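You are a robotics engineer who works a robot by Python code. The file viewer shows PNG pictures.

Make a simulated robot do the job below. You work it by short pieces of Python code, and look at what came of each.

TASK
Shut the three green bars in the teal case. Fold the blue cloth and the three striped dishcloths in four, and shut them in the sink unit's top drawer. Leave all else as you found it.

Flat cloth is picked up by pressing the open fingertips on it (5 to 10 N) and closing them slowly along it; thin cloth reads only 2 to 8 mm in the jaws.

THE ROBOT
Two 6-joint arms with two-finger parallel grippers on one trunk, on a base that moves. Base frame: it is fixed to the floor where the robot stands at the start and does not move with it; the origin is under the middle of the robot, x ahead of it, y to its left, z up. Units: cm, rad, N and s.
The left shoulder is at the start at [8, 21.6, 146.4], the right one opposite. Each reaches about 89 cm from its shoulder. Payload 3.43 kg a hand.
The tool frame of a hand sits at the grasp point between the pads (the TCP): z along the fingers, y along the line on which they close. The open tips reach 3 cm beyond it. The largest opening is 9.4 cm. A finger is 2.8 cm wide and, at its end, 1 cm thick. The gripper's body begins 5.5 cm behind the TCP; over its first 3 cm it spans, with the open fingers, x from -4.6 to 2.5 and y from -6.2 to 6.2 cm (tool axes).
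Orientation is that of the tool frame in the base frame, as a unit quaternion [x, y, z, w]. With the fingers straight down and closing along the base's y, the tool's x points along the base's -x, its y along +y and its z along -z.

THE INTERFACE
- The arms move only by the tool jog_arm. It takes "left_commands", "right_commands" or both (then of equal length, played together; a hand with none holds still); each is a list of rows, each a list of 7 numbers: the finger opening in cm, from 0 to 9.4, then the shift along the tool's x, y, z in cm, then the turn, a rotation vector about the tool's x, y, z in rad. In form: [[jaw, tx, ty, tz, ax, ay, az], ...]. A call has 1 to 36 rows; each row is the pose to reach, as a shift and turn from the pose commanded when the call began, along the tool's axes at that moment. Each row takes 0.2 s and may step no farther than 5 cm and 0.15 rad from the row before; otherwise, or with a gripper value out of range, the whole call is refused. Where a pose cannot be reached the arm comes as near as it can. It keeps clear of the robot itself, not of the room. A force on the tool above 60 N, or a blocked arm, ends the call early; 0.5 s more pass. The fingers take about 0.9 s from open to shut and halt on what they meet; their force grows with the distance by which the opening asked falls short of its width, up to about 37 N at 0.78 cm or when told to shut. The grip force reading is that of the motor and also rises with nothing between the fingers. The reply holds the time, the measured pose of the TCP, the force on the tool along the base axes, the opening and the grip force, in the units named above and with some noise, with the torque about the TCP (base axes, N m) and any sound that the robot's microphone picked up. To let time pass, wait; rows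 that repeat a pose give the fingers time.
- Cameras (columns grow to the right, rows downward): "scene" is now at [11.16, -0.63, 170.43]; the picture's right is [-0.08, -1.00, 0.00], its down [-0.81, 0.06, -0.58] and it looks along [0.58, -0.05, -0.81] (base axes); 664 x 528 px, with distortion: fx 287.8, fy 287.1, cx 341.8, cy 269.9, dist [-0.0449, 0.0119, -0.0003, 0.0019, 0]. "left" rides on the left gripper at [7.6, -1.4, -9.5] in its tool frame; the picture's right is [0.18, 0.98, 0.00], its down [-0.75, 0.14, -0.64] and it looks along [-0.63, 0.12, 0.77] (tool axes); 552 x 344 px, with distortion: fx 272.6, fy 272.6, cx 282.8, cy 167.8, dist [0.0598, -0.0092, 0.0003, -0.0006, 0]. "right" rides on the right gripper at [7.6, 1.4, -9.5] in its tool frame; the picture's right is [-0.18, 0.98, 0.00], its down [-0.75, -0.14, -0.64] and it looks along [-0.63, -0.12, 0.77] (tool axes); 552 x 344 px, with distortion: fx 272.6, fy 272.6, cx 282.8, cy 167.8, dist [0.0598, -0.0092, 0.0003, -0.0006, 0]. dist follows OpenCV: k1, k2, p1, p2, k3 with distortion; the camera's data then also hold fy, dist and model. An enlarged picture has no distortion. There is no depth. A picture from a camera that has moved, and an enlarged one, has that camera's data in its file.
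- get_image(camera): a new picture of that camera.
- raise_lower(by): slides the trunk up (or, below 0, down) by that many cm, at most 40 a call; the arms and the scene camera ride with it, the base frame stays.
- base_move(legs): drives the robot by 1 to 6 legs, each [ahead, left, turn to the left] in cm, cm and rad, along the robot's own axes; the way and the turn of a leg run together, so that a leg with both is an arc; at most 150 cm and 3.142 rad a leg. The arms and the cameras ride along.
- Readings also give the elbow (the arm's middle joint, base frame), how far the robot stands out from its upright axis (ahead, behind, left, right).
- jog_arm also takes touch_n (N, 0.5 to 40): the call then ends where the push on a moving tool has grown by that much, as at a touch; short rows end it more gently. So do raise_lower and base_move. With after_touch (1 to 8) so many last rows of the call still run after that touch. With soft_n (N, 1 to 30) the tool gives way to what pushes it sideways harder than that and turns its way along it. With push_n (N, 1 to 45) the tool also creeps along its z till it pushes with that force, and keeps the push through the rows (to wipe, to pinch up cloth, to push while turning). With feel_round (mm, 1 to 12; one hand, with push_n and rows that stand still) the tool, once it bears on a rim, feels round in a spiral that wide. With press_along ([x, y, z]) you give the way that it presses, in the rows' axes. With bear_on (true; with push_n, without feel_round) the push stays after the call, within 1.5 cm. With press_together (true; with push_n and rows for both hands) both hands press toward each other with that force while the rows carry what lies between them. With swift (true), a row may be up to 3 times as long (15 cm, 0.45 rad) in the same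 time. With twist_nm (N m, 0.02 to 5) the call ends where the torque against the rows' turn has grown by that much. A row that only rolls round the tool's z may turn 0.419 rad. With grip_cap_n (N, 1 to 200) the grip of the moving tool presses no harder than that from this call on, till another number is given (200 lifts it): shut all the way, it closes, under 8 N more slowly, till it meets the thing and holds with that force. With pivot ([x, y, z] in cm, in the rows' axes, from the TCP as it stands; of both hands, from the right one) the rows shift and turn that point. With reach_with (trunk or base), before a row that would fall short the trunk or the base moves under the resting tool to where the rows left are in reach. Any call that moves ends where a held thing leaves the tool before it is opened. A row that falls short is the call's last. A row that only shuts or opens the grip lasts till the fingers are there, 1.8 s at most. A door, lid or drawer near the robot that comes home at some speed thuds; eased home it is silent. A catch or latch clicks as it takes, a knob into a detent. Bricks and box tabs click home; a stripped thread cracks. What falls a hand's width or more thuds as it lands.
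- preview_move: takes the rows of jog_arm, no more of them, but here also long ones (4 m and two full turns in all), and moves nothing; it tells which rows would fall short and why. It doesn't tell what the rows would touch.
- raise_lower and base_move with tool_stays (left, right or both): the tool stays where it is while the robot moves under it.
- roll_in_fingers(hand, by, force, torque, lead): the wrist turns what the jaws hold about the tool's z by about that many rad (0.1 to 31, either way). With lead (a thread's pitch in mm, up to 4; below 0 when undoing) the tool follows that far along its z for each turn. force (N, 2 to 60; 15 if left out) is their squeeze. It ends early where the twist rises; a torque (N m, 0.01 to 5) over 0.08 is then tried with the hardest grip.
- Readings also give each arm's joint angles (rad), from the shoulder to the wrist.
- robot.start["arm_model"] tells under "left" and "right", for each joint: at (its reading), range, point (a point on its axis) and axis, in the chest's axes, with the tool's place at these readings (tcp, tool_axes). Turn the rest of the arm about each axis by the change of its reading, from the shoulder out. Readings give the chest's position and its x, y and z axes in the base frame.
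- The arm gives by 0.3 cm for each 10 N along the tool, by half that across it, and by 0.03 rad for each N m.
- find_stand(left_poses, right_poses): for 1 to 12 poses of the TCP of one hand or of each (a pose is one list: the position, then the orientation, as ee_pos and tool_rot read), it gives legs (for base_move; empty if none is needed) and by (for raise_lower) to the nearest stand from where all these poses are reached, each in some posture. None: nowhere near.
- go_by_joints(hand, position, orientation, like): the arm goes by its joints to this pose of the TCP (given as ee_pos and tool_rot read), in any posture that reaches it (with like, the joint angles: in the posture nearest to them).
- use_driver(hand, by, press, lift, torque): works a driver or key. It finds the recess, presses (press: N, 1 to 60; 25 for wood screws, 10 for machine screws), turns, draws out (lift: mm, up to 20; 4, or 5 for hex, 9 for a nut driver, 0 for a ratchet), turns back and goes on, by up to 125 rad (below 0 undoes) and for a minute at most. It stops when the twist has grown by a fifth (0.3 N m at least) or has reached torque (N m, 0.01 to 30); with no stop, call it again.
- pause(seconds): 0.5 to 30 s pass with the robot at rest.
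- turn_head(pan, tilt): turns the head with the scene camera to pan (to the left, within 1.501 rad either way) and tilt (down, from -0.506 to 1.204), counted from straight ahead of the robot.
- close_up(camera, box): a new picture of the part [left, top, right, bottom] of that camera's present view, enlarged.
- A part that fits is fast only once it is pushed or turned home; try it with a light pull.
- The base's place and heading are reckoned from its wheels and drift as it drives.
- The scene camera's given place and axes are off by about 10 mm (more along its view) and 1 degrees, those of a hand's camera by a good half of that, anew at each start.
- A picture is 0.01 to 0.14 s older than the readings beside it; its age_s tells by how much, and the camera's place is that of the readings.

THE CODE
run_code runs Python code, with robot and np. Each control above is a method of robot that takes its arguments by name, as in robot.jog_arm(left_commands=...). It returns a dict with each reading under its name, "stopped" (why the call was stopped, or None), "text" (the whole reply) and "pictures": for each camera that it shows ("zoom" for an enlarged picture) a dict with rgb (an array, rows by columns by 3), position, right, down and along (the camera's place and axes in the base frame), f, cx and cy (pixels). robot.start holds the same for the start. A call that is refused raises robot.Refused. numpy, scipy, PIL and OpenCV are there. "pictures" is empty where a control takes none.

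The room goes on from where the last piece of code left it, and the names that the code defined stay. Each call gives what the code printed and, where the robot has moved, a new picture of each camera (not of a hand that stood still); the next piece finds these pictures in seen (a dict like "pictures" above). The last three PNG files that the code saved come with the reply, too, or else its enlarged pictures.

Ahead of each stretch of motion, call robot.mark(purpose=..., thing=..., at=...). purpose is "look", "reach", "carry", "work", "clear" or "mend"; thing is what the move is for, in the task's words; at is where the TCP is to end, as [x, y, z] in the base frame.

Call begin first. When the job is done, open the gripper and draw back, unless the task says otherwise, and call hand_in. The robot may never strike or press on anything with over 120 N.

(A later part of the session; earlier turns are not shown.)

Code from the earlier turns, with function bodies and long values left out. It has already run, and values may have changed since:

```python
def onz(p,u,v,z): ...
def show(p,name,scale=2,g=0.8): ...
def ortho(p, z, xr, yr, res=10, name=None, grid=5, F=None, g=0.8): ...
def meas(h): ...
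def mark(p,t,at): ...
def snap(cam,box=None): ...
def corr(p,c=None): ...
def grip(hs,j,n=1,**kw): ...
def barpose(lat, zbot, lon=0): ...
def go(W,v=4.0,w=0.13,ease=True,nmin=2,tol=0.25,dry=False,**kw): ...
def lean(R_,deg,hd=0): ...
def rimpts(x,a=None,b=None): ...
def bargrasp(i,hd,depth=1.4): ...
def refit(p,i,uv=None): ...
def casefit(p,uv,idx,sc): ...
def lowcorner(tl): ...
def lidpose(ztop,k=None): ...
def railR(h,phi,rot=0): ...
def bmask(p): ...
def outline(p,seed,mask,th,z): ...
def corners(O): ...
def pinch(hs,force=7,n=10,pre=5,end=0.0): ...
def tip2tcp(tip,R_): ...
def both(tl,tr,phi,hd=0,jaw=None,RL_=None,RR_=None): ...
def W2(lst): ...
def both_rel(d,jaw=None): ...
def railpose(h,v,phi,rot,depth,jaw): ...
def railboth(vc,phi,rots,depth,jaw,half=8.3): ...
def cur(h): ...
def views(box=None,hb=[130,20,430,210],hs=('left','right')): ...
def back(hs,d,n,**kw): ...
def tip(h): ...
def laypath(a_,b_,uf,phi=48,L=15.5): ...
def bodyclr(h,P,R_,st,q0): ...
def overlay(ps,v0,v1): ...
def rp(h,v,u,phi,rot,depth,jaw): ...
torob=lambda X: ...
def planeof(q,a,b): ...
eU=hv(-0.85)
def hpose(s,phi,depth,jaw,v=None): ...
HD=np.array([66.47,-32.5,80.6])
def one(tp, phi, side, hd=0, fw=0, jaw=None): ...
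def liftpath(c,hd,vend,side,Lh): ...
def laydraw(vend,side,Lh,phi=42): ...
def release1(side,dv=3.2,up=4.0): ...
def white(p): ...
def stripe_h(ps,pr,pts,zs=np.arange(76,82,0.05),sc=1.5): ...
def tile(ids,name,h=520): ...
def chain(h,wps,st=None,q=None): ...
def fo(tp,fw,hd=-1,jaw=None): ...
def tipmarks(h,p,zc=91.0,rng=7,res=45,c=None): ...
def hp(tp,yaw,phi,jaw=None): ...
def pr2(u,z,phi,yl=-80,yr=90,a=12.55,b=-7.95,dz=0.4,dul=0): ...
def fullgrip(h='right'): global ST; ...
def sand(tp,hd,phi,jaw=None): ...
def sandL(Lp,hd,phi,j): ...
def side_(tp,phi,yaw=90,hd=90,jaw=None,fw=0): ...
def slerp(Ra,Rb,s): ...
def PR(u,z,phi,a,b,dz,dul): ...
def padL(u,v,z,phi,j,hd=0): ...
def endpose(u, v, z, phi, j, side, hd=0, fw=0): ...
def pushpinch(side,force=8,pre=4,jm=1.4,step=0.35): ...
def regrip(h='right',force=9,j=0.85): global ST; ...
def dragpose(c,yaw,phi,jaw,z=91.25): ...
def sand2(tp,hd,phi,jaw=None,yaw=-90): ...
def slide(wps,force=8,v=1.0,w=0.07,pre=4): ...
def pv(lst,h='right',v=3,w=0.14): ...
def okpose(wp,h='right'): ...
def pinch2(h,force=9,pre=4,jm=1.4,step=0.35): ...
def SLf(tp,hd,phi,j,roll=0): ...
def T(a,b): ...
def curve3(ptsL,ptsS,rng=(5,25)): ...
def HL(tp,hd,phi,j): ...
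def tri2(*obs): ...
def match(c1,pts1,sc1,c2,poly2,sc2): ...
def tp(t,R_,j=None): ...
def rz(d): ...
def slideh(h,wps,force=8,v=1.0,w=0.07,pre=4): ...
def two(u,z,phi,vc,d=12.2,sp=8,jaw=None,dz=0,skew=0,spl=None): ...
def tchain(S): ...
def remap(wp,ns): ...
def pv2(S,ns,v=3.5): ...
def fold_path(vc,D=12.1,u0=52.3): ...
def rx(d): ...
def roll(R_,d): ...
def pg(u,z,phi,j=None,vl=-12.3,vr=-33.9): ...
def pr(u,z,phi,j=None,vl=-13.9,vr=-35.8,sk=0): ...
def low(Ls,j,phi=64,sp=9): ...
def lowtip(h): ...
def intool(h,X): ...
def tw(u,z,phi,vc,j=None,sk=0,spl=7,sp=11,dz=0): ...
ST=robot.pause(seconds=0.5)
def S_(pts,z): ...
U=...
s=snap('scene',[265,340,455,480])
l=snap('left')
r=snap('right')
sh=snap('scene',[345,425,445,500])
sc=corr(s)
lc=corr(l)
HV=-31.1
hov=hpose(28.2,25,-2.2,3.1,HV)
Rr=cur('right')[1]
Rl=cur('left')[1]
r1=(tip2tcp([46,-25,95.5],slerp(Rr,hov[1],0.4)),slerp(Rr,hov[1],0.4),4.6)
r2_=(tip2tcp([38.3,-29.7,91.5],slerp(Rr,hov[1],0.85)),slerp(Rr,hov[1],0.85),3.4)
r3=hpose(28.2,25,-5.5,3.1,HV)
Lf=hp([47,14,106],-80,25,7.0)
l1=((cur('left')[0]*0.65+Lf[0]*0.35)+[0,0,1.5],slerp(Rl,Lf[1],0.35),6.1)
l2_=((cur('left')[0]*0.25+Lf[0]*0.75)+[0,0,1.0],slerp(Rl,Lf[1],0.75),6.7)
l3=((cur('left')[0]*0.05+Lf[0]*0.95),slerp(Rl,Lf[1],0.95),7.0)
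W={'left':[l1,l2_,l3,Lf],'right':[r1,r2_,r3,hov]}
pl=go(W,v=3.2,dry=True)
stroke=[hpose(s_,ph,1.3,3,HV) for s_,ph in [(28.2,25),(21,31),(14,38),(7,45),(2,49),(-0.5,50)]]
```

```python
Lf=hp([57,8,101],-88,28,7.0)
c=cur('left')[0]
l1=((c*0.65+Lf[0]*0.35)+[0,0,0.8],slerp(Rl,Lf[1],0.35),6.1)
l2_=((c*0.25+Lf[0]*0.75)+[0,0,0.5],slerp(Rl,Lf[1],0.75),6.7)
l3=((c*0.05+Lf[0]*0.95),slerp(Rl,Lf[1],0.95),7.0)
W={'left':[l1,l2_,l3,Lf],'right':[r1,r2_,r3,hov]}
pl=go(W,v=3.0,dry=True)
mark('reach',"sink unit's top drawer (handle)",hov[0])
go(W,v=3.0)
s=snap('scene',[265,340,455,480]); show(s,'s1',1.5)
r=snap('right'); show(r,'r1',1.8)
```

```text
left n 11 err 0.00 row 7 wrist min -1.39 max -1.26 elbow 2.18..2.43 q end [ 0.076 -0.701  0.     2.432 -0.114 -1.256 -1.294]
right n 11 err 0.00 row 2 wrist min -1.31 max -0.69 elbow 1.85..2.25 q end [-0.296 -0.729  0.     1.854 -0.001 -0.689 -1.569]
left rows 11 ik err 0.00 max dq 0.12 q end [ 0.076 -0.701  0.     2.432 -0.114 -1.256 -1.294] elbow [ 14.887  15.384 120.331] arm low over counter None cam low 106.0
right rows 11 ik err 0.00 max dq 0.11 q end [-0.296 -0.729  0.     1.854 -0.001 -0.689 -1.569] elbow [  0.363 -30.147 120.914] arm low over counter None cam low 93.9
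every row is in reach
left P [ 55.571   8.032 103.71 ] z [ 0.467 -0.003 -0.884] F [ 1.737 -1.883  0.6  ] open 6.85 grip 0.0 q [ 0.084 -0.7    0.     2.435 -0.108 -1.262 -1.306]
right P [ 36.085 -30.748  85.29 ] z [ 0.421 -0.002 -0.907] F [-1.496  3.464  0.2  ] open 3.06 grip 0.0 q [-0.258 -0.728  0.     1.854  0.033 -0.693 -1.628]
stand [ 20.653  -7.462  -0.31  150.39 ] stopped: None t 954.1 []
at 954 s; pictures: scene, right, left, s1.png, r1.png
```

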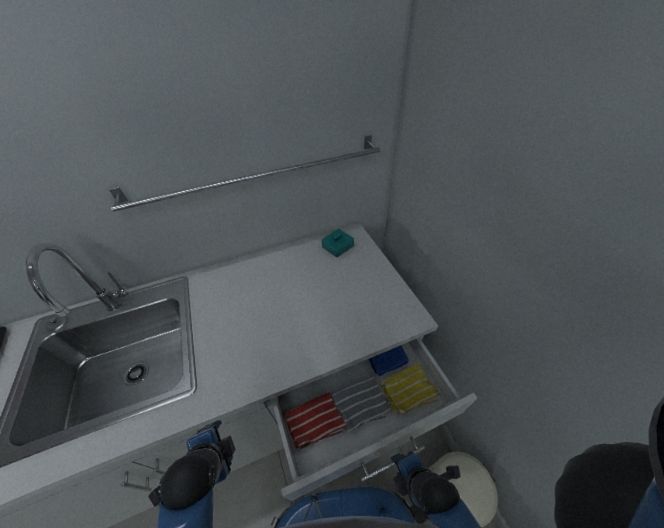

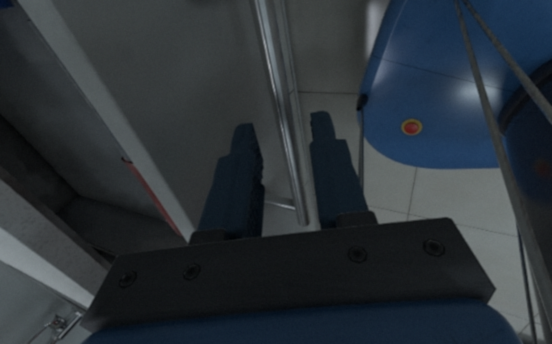

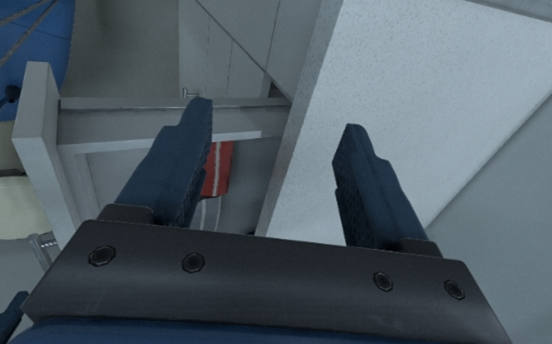

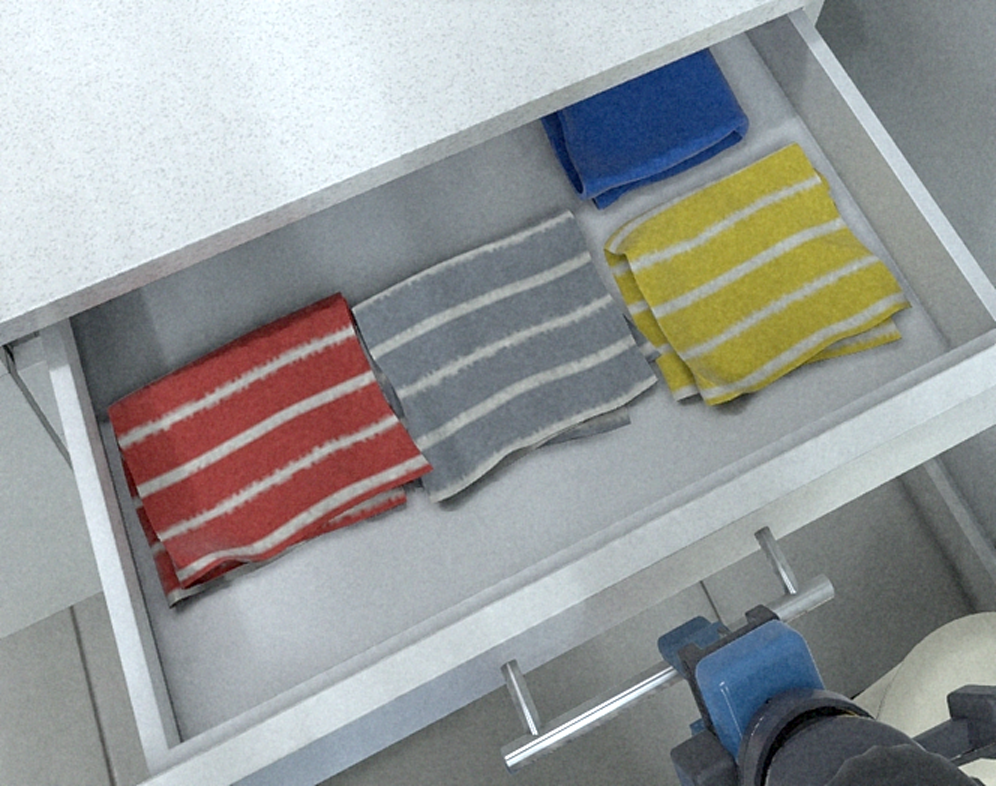

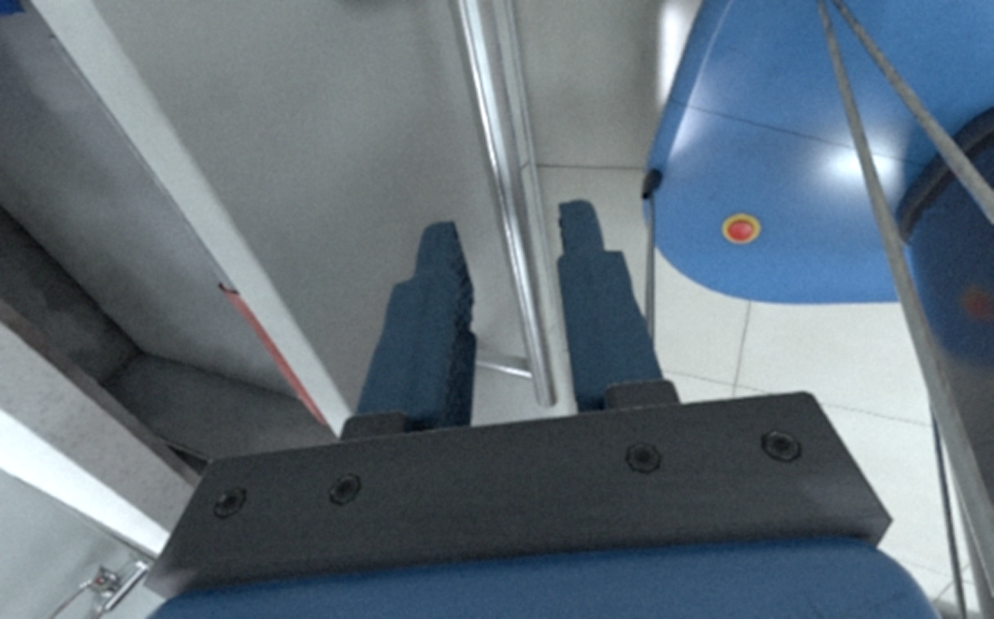

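```python
sc=corr(s); rc=corr(r)
ortho(sc,77.3,(44,76),(-60,-2),17,'o1',2)
s2=snap('scene',[280,372,395,455]); show(s2,'s2',1.5)
print('end',tri2((sc,508/1.5,757/1.5),(rc,547/1.8,400/1.8)))
match(rc,[(468,0),(487,100),(507,200),(527,300)],1.8,sc,[(508,757),(670,677),(830,588)],1.5)
P_,R_=meas('right')
for a,b in [(468,0),(487,100),(507,200),(527,300),(547,400)]:
    X=onz(rc,a/1.8,b/1.8,80.5); print(X.round(2),(R_.T@(X-P_)).round(2))
```

```text
end (array([ 38.615, -20.289,  80.537]), 0.022042486508157443)
(468, 0) [([38.0, -37.5, 81.2], [794.0, 608.0], 0.01)]
(487, 100) [([38.0, -35.1, 81.3], [758.0, 628.0], 0.04)]
(507, 200) [([38.0, -31.8, 81.2], [705.0, 657.0], 0.02)]
(527, 300) [([38.2, -27.2, 81.0], [628.0, 698.0], 0.01)]
[ 38.35 -37.36  80.5 ] [ 6.6  -0.13  5.31]
[ 38.41 -34.77  80.5 ] [ 4.01 -0.15  5.33]
[ 38.46 -31.36  80.5 ] [ 0.6  -0.14  5.34]
[ 38.52 -26.74  80.5 ] [-4.02 -0.14  5.36]
[ 38.61 -20.23  80.5 ] [-10.53  -0.13   5.39]
at 954 s; pictures: o1.png, s2.png
```

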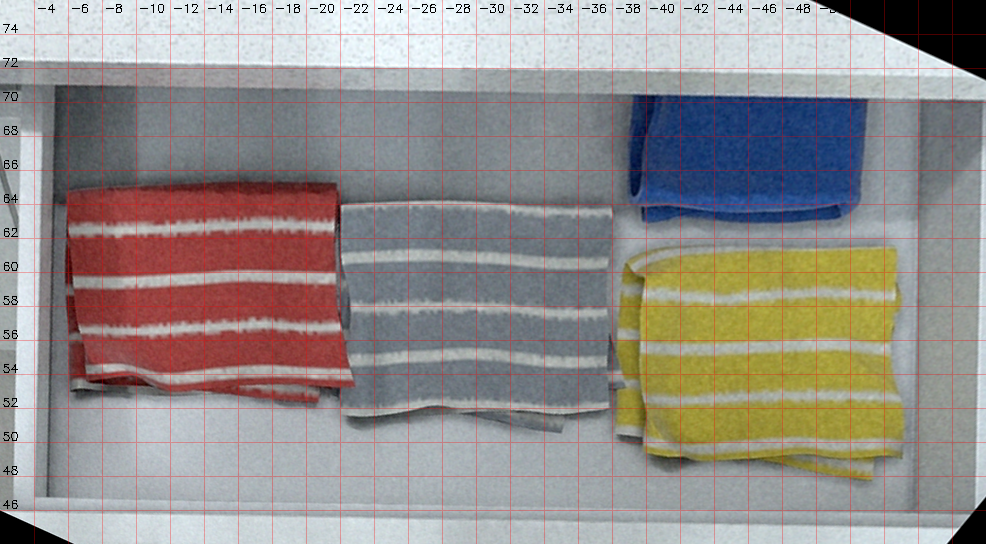

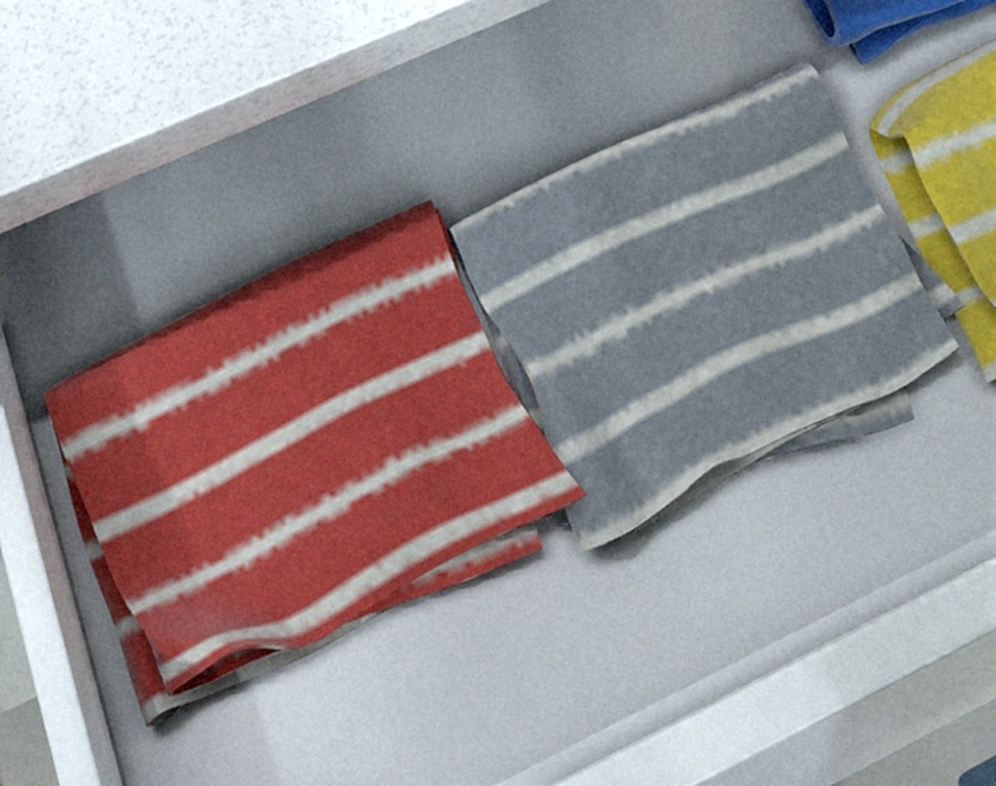

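```python
G=hpose(28.05,25,1.35,3.0,HV)
mark('reach',"sink unit's top drawer (handle)",G[0])
go({'right':[G]},v=1.2)
grip('right',0,grip_cap_n=20)
r=snap('right'); show(r,'r1',1.8)
```

```text
right P [ 37.701 -30.701  82.08 ] z [ 0.421 -0.002 -0.907] F [-2.781  3.66   0.3  ] open 3.06 grip 0.1 q [-0.276 -0.642  0.     1.714  0.023 -0.635 -1.606]
stand [ 20.712  -7.471  -0.31  150.39 ] stopped: None t 955.2 []
right P [ 37.655 -30.734  82.03 ] z [ 0.42  -0.001 -0.908] F [-4.664  1.923  0.9  ] open 1.17 grip 18.4 q [-0.274 -0.642  0.     1.712  0.023 -0.637 -1.602]
stand [ 20.659  -7.483  -0.31  150.39 ] stopped: None t 957.0 []
at 957 s; pictures: scene, right, r1.png
```

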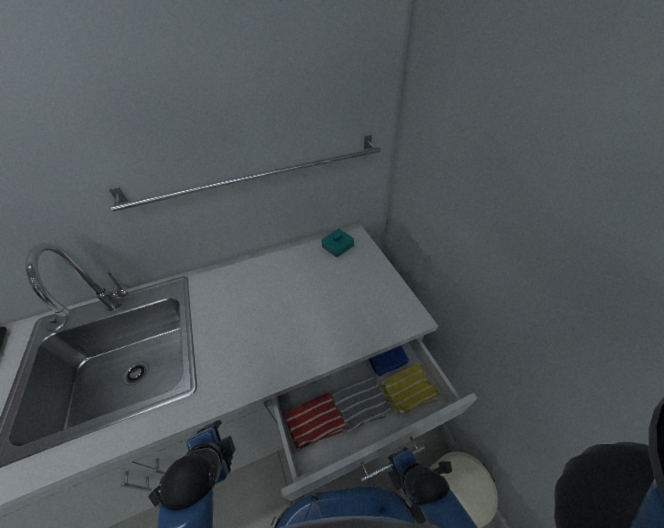

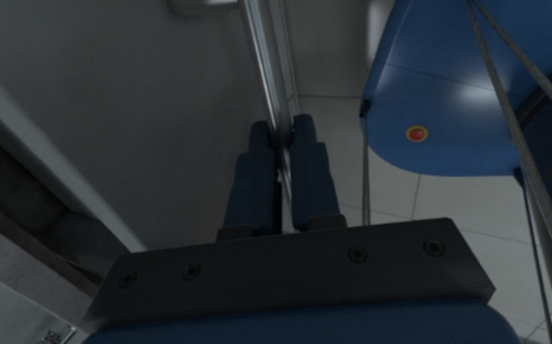

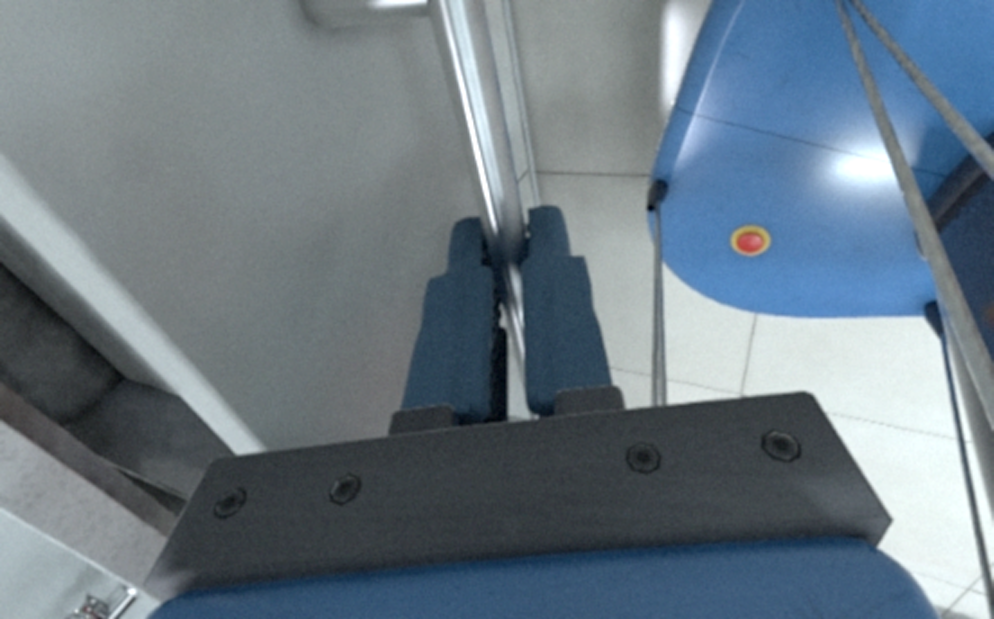

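```python
stroke=[hpose(s_,ph,1.35,0,HV) for s_,ph in [(21,31.5),(14,38.5),(7,45.5),(2.0,50)]]
mark('work',"sink unit's top drawer (shut it)",hpose(0,50,1.35,0,HV)[0])
try: go({'right':stroke},v=1.6)
except RuntimeError as e: print('ERR',str(e)[:1500])
s=snap('scene',[265,320,455,470]); show(s,'s1',1.5)
r=snap('right'); show(r,'r1',1.8)
l=snap('left'); show(l,'l1',1.8)
```

```text
right P [ 63.069 -31.233  81.54 ] z [ 0.76 -0.01 -0.65] F [-7.481  0.026  2.2  ] open 1.17 grip 17.9 q [-0.29  -0.098  0.     1.145  0.028 -0.185 -1.599]
stand [ 20.647  -7.562  -0.31  150.39 ] stopped: None t 961.1 []
at 961 s; pictures: scene, right, s1.png, r1.png, l1.png
```

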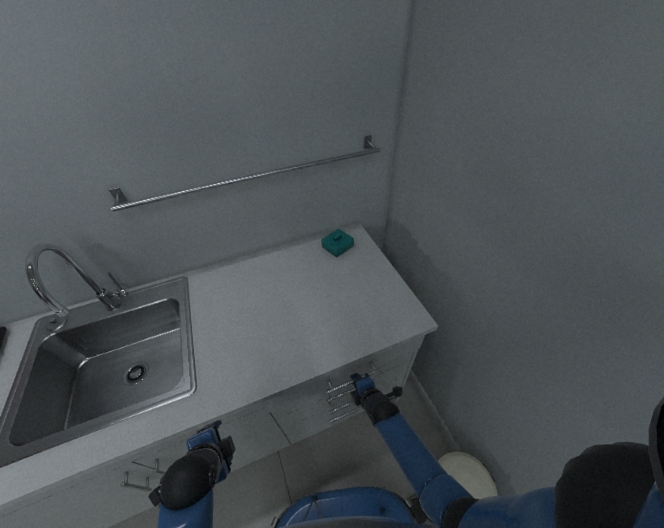

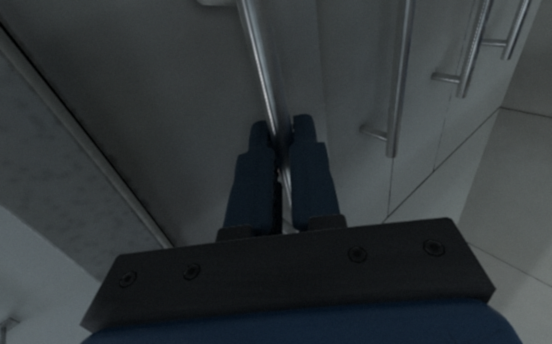

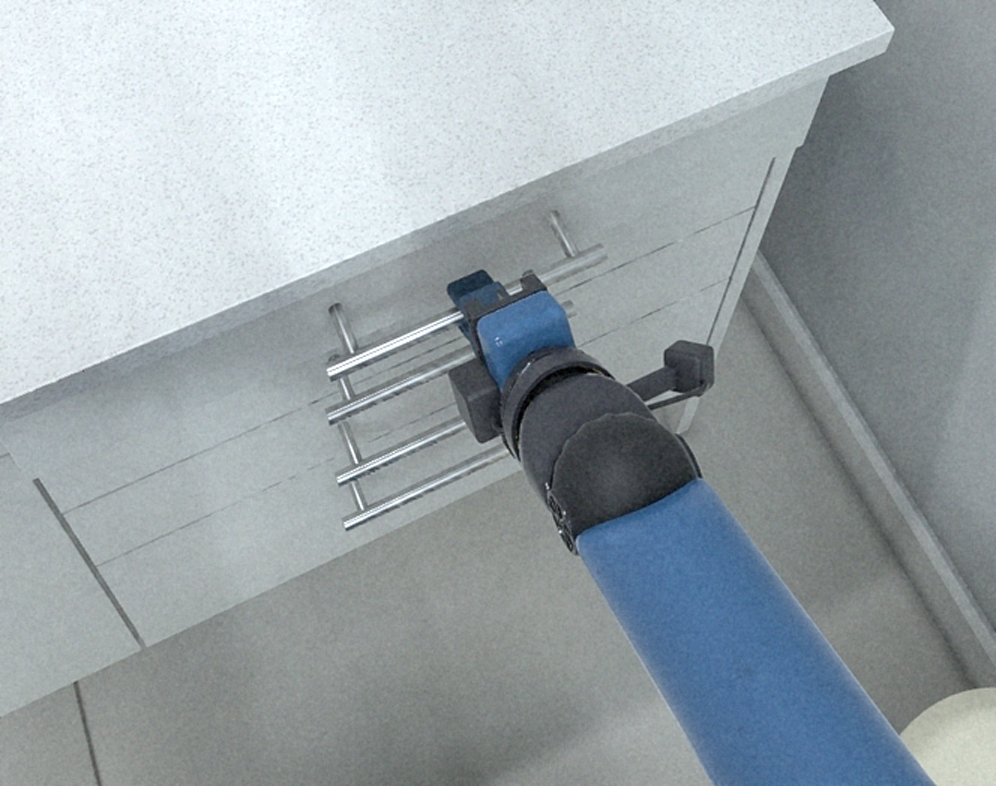

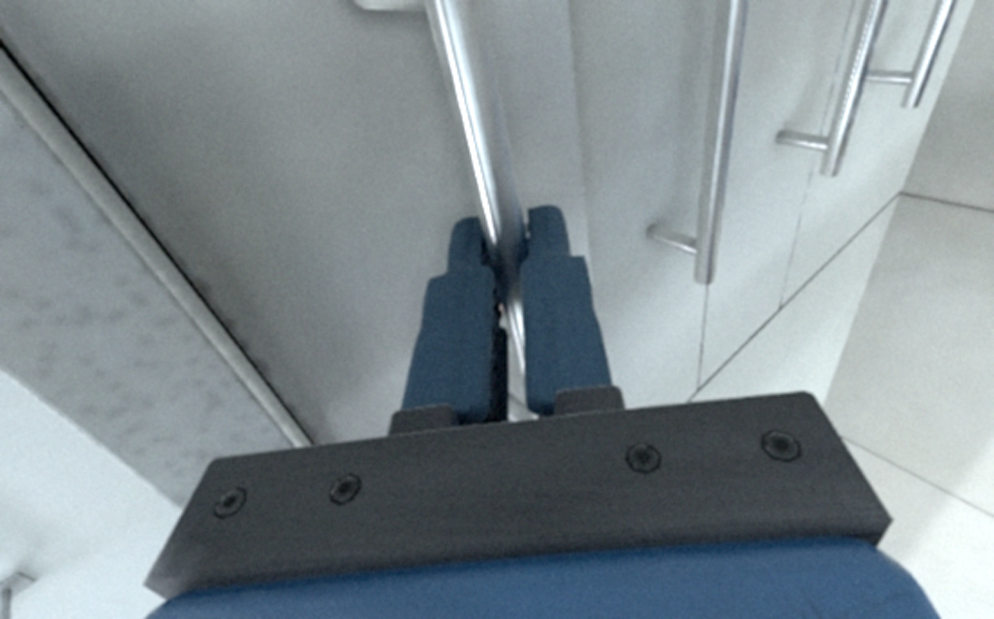

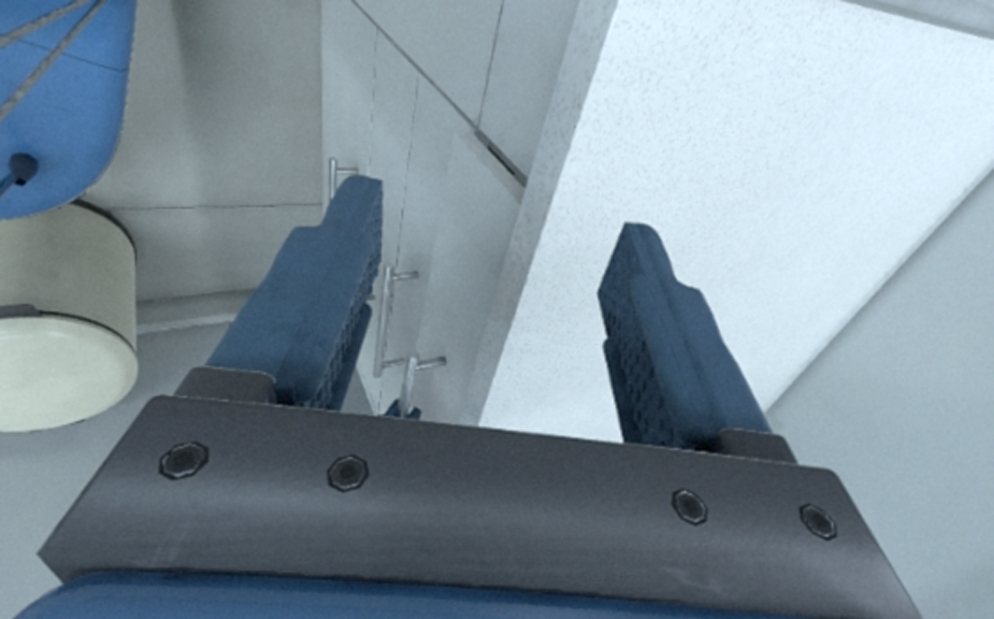

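```python
P,R_=cur('right')
mark('work',"sink unit's top drawer (shut it)",hpose(0,50,1.35,0,HV)[0])
go({'right':[(P+2.9*eU,R_,0)]},v=0.25,ease=False,touch_n=12)
print(ST['text'][:900])
P,R_=meas('right'); print('bar',P+(3-1.35)*R_[:,2])
s=snap('scene',[265,320,455,470]); show(s,'s1',1.5)
r=snap('right'); show(r,'r1',1.8)
l=snap('left',[200,20,340,130]); show(l,'l1',1.6)
```

```text
right P [ 65.281 -31.256  81.54 ] z [ 0.757 -0.011 -0.654] F [-5.164 -3.361  1.3  ] open 1.17 grip 17.4 q [-0.291 -0.037  0.     1.084  0.019 -0.188 -1.588]
stand [ 20.679  -7.617  -0.309 150.39 ] stopped: stopped in row 12 (right hand): the force on the tool changed by as much as was asked; the commanded pose now lies on the row's line, as far along as the tool got t 964.1 ['heard: click']
time_s: 964.1
left_ee_pos: [53.78, 16.21, 103.73]
left_tool_rot: [0.621, 0.746, 0.179, 0.16]
left_contact_force: [2.3, -1.7, 1.0]
left_ft_torque: [0.33, 0.47, 0.24]
left_opening: 6.85
left_finger_force: 0.0
left_joint angles: [0.084, -0.7, 0.0, 2.435, -0.108, -1.262, -1.306]
left_elbow: [12.5, 17.3, 120.3]
right_ee_pos: [69.24, -21.08, 81.54]
right_tool_rot: [0.684, -0.599, 0.273, -0.314]
right_contact_force: [-4.6, -4.1, 1.3]
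right_ft_torque: [-0.34, -0.08, -0.06]
right_opening: 1.17
right_finger_force: 17.4
right_joint angles: [-0.291, -0.037, 0.0, 1.084, 0.019, -0.188, -1.588]
right_elbow: [28.5, -26.5, 114.1]
right joints allow a turn about the tool's z of: [4.712, -1.396]
trunk travel left (down, up): [-83.6, 0.4]
robot x, y, heading: [21.33, -4.33, -0.157]
stands out: [53.0, 40.0, 33.0, 36.0]
chest position: [21.59, -4.42, 150.39]
chest axes: [[0.9875, -0.1578, 0.0], [0.1578, 0.987
bar [ 66.53  -31.275  80.461]
at 964 s; pictures: scene, right, s1.png, r1.png, l1.png
```

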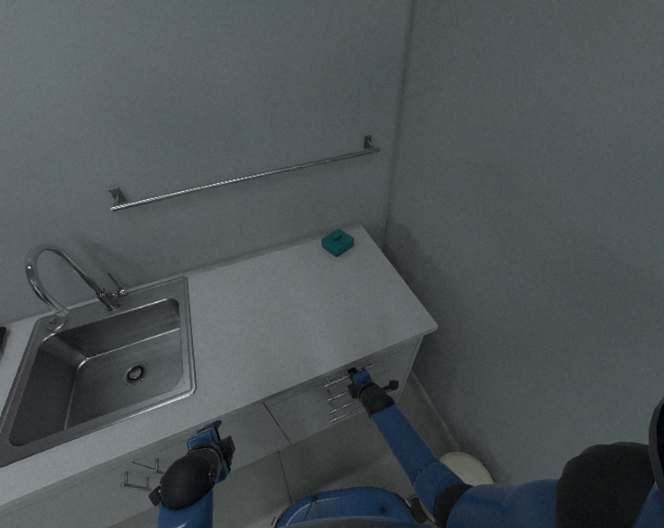

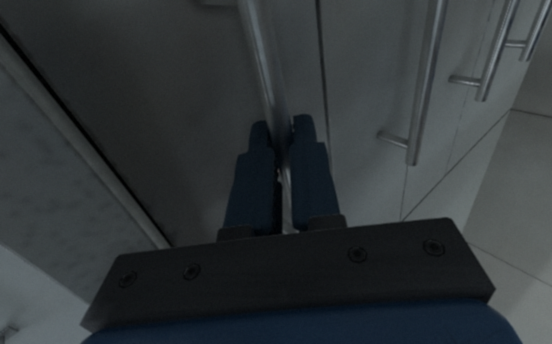

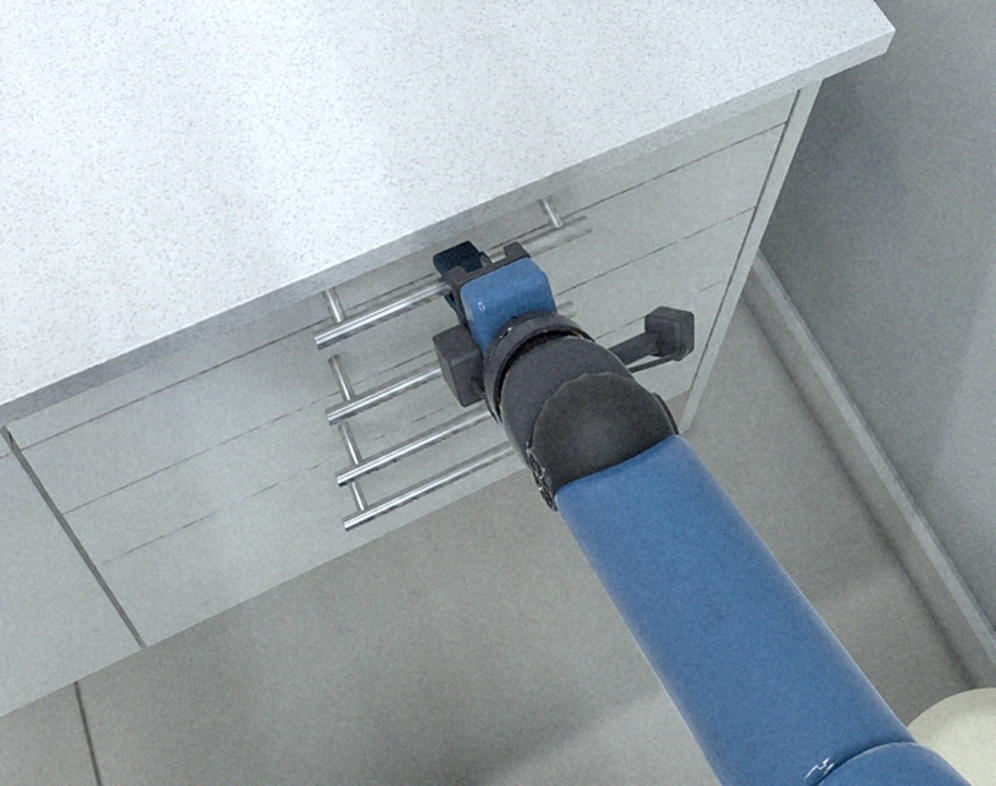

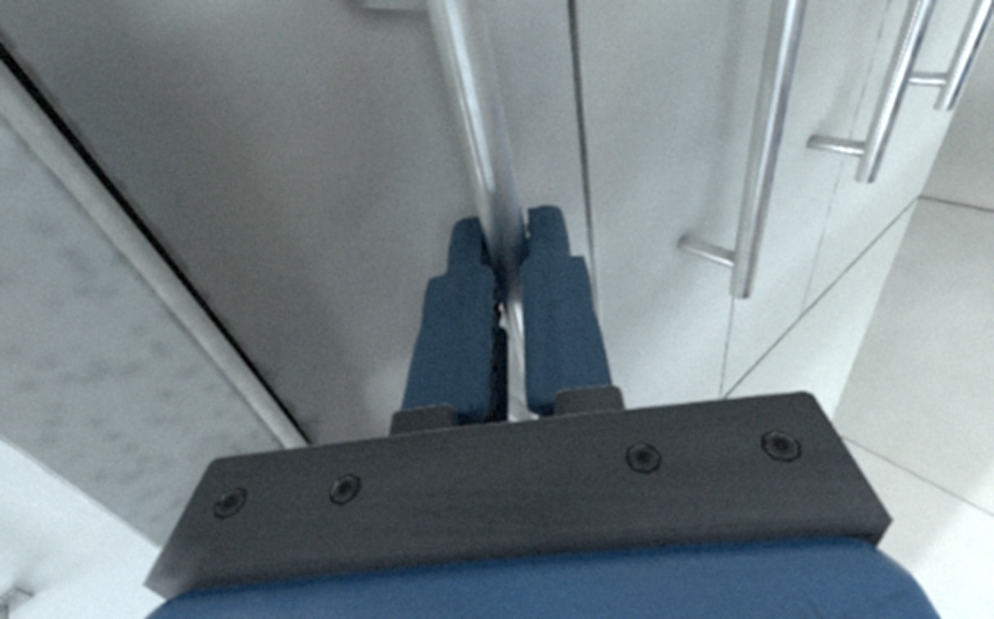

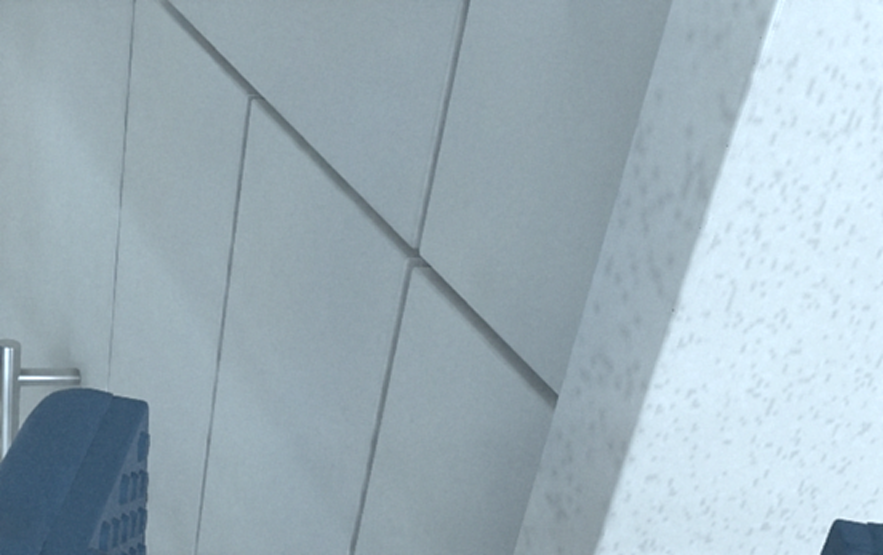

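```python
P,R_=cur('right'); z=R_[:,2]
end=hp([51,-33,93],89,36,7.0)
mark('clear',"sink unit's top drawer",end[0])
grip('right',3.0,grip_cap_n=200)
P,R_=cur('right')
go({'right':[(P-2.2*z,R_,3.0),(P-5.5*z+[-0.8,0,-0.2],R_,3.2),(P+[-10.5,-0.8,7],slerp(R_,end[1],0.5),5.5),end]},v=2.4)
s=snap('scene',[265,320,455,470]); show(s,'s1',1.5)
c=snap('scene',[310,218,366,266]); show(c,'s2',1.2)
r=snap('right'); show(r,'r1',1.8)
```

```text
right P [ 65.311 -31.189  81.56 ] z [ 0.757 -0.011 -0.654] F [-2.059  3.752  2.7  ] open 2.99 grip 0.1 q [-0.291 -0.035  0.     1.082  0.017 -0.187 -1.587]
stand [ 20.678  -7.496  -0.31  150.39 ] stopped: None t 965.6 []
right P [ 49.169 -32.84   95.31 ] z [ 0.598  0.002 -0.801] F [-3.086  4.313  1.8  ] open 6.9 grip 0.2 q [-0.15  -0.559  0.     2.058  0.127 -0.869 -1.768]
stand [ 20.701  -7.479  -0.31  150.39 ] stopped: None t 968.3 []
at 968 s; pictures: scene, right, s1.png, s2.png, r1.png
```

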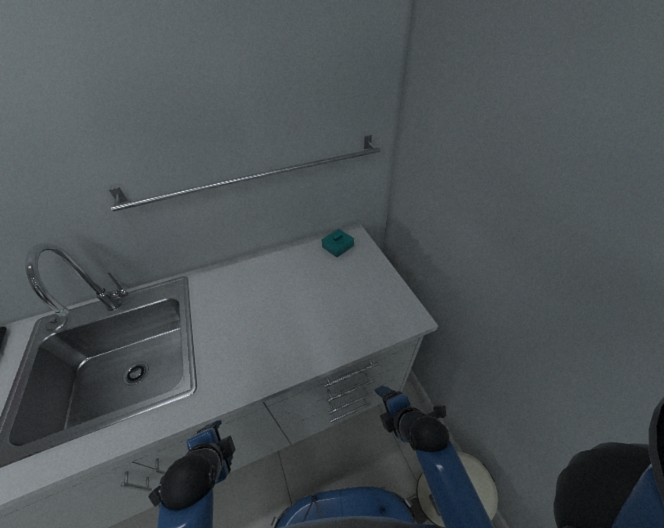

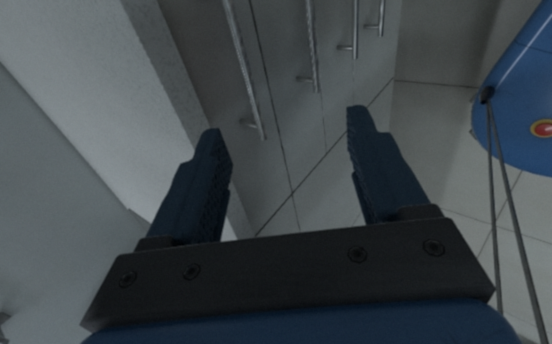

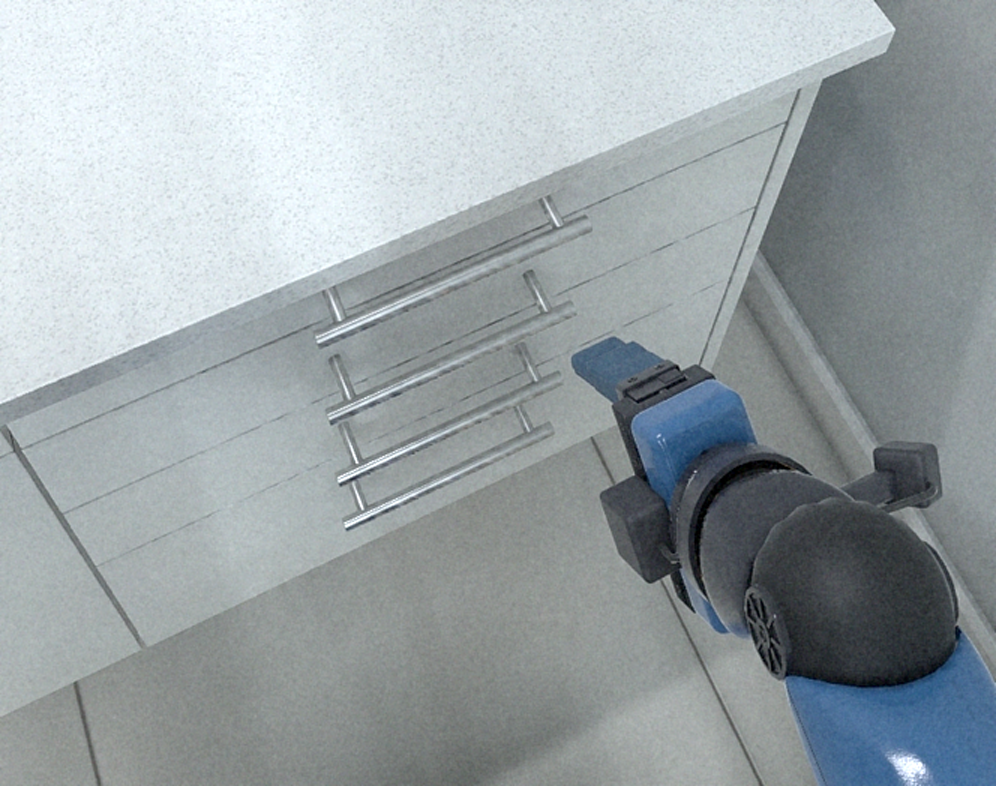

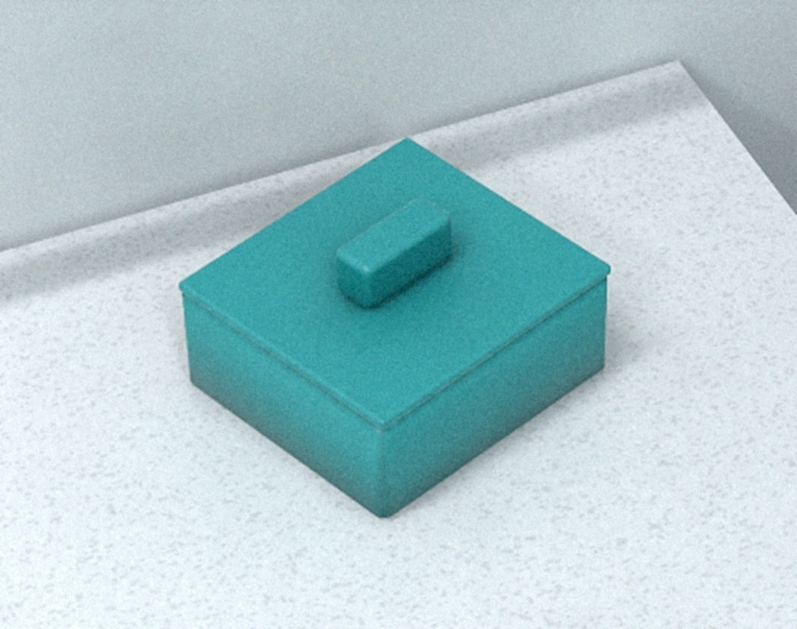

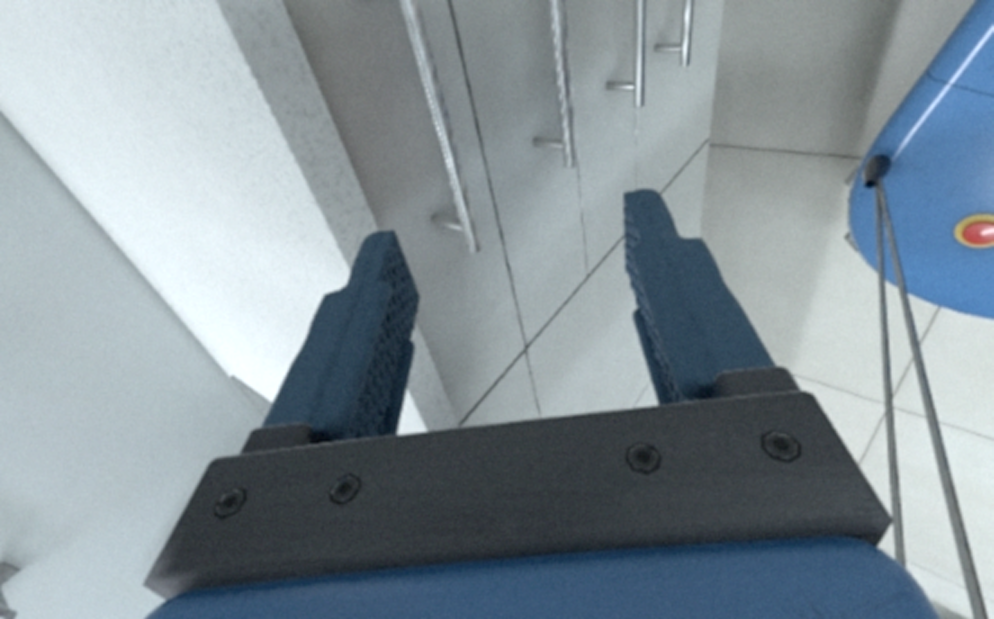

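Request:
hand_in()

```text
Handed in.
```

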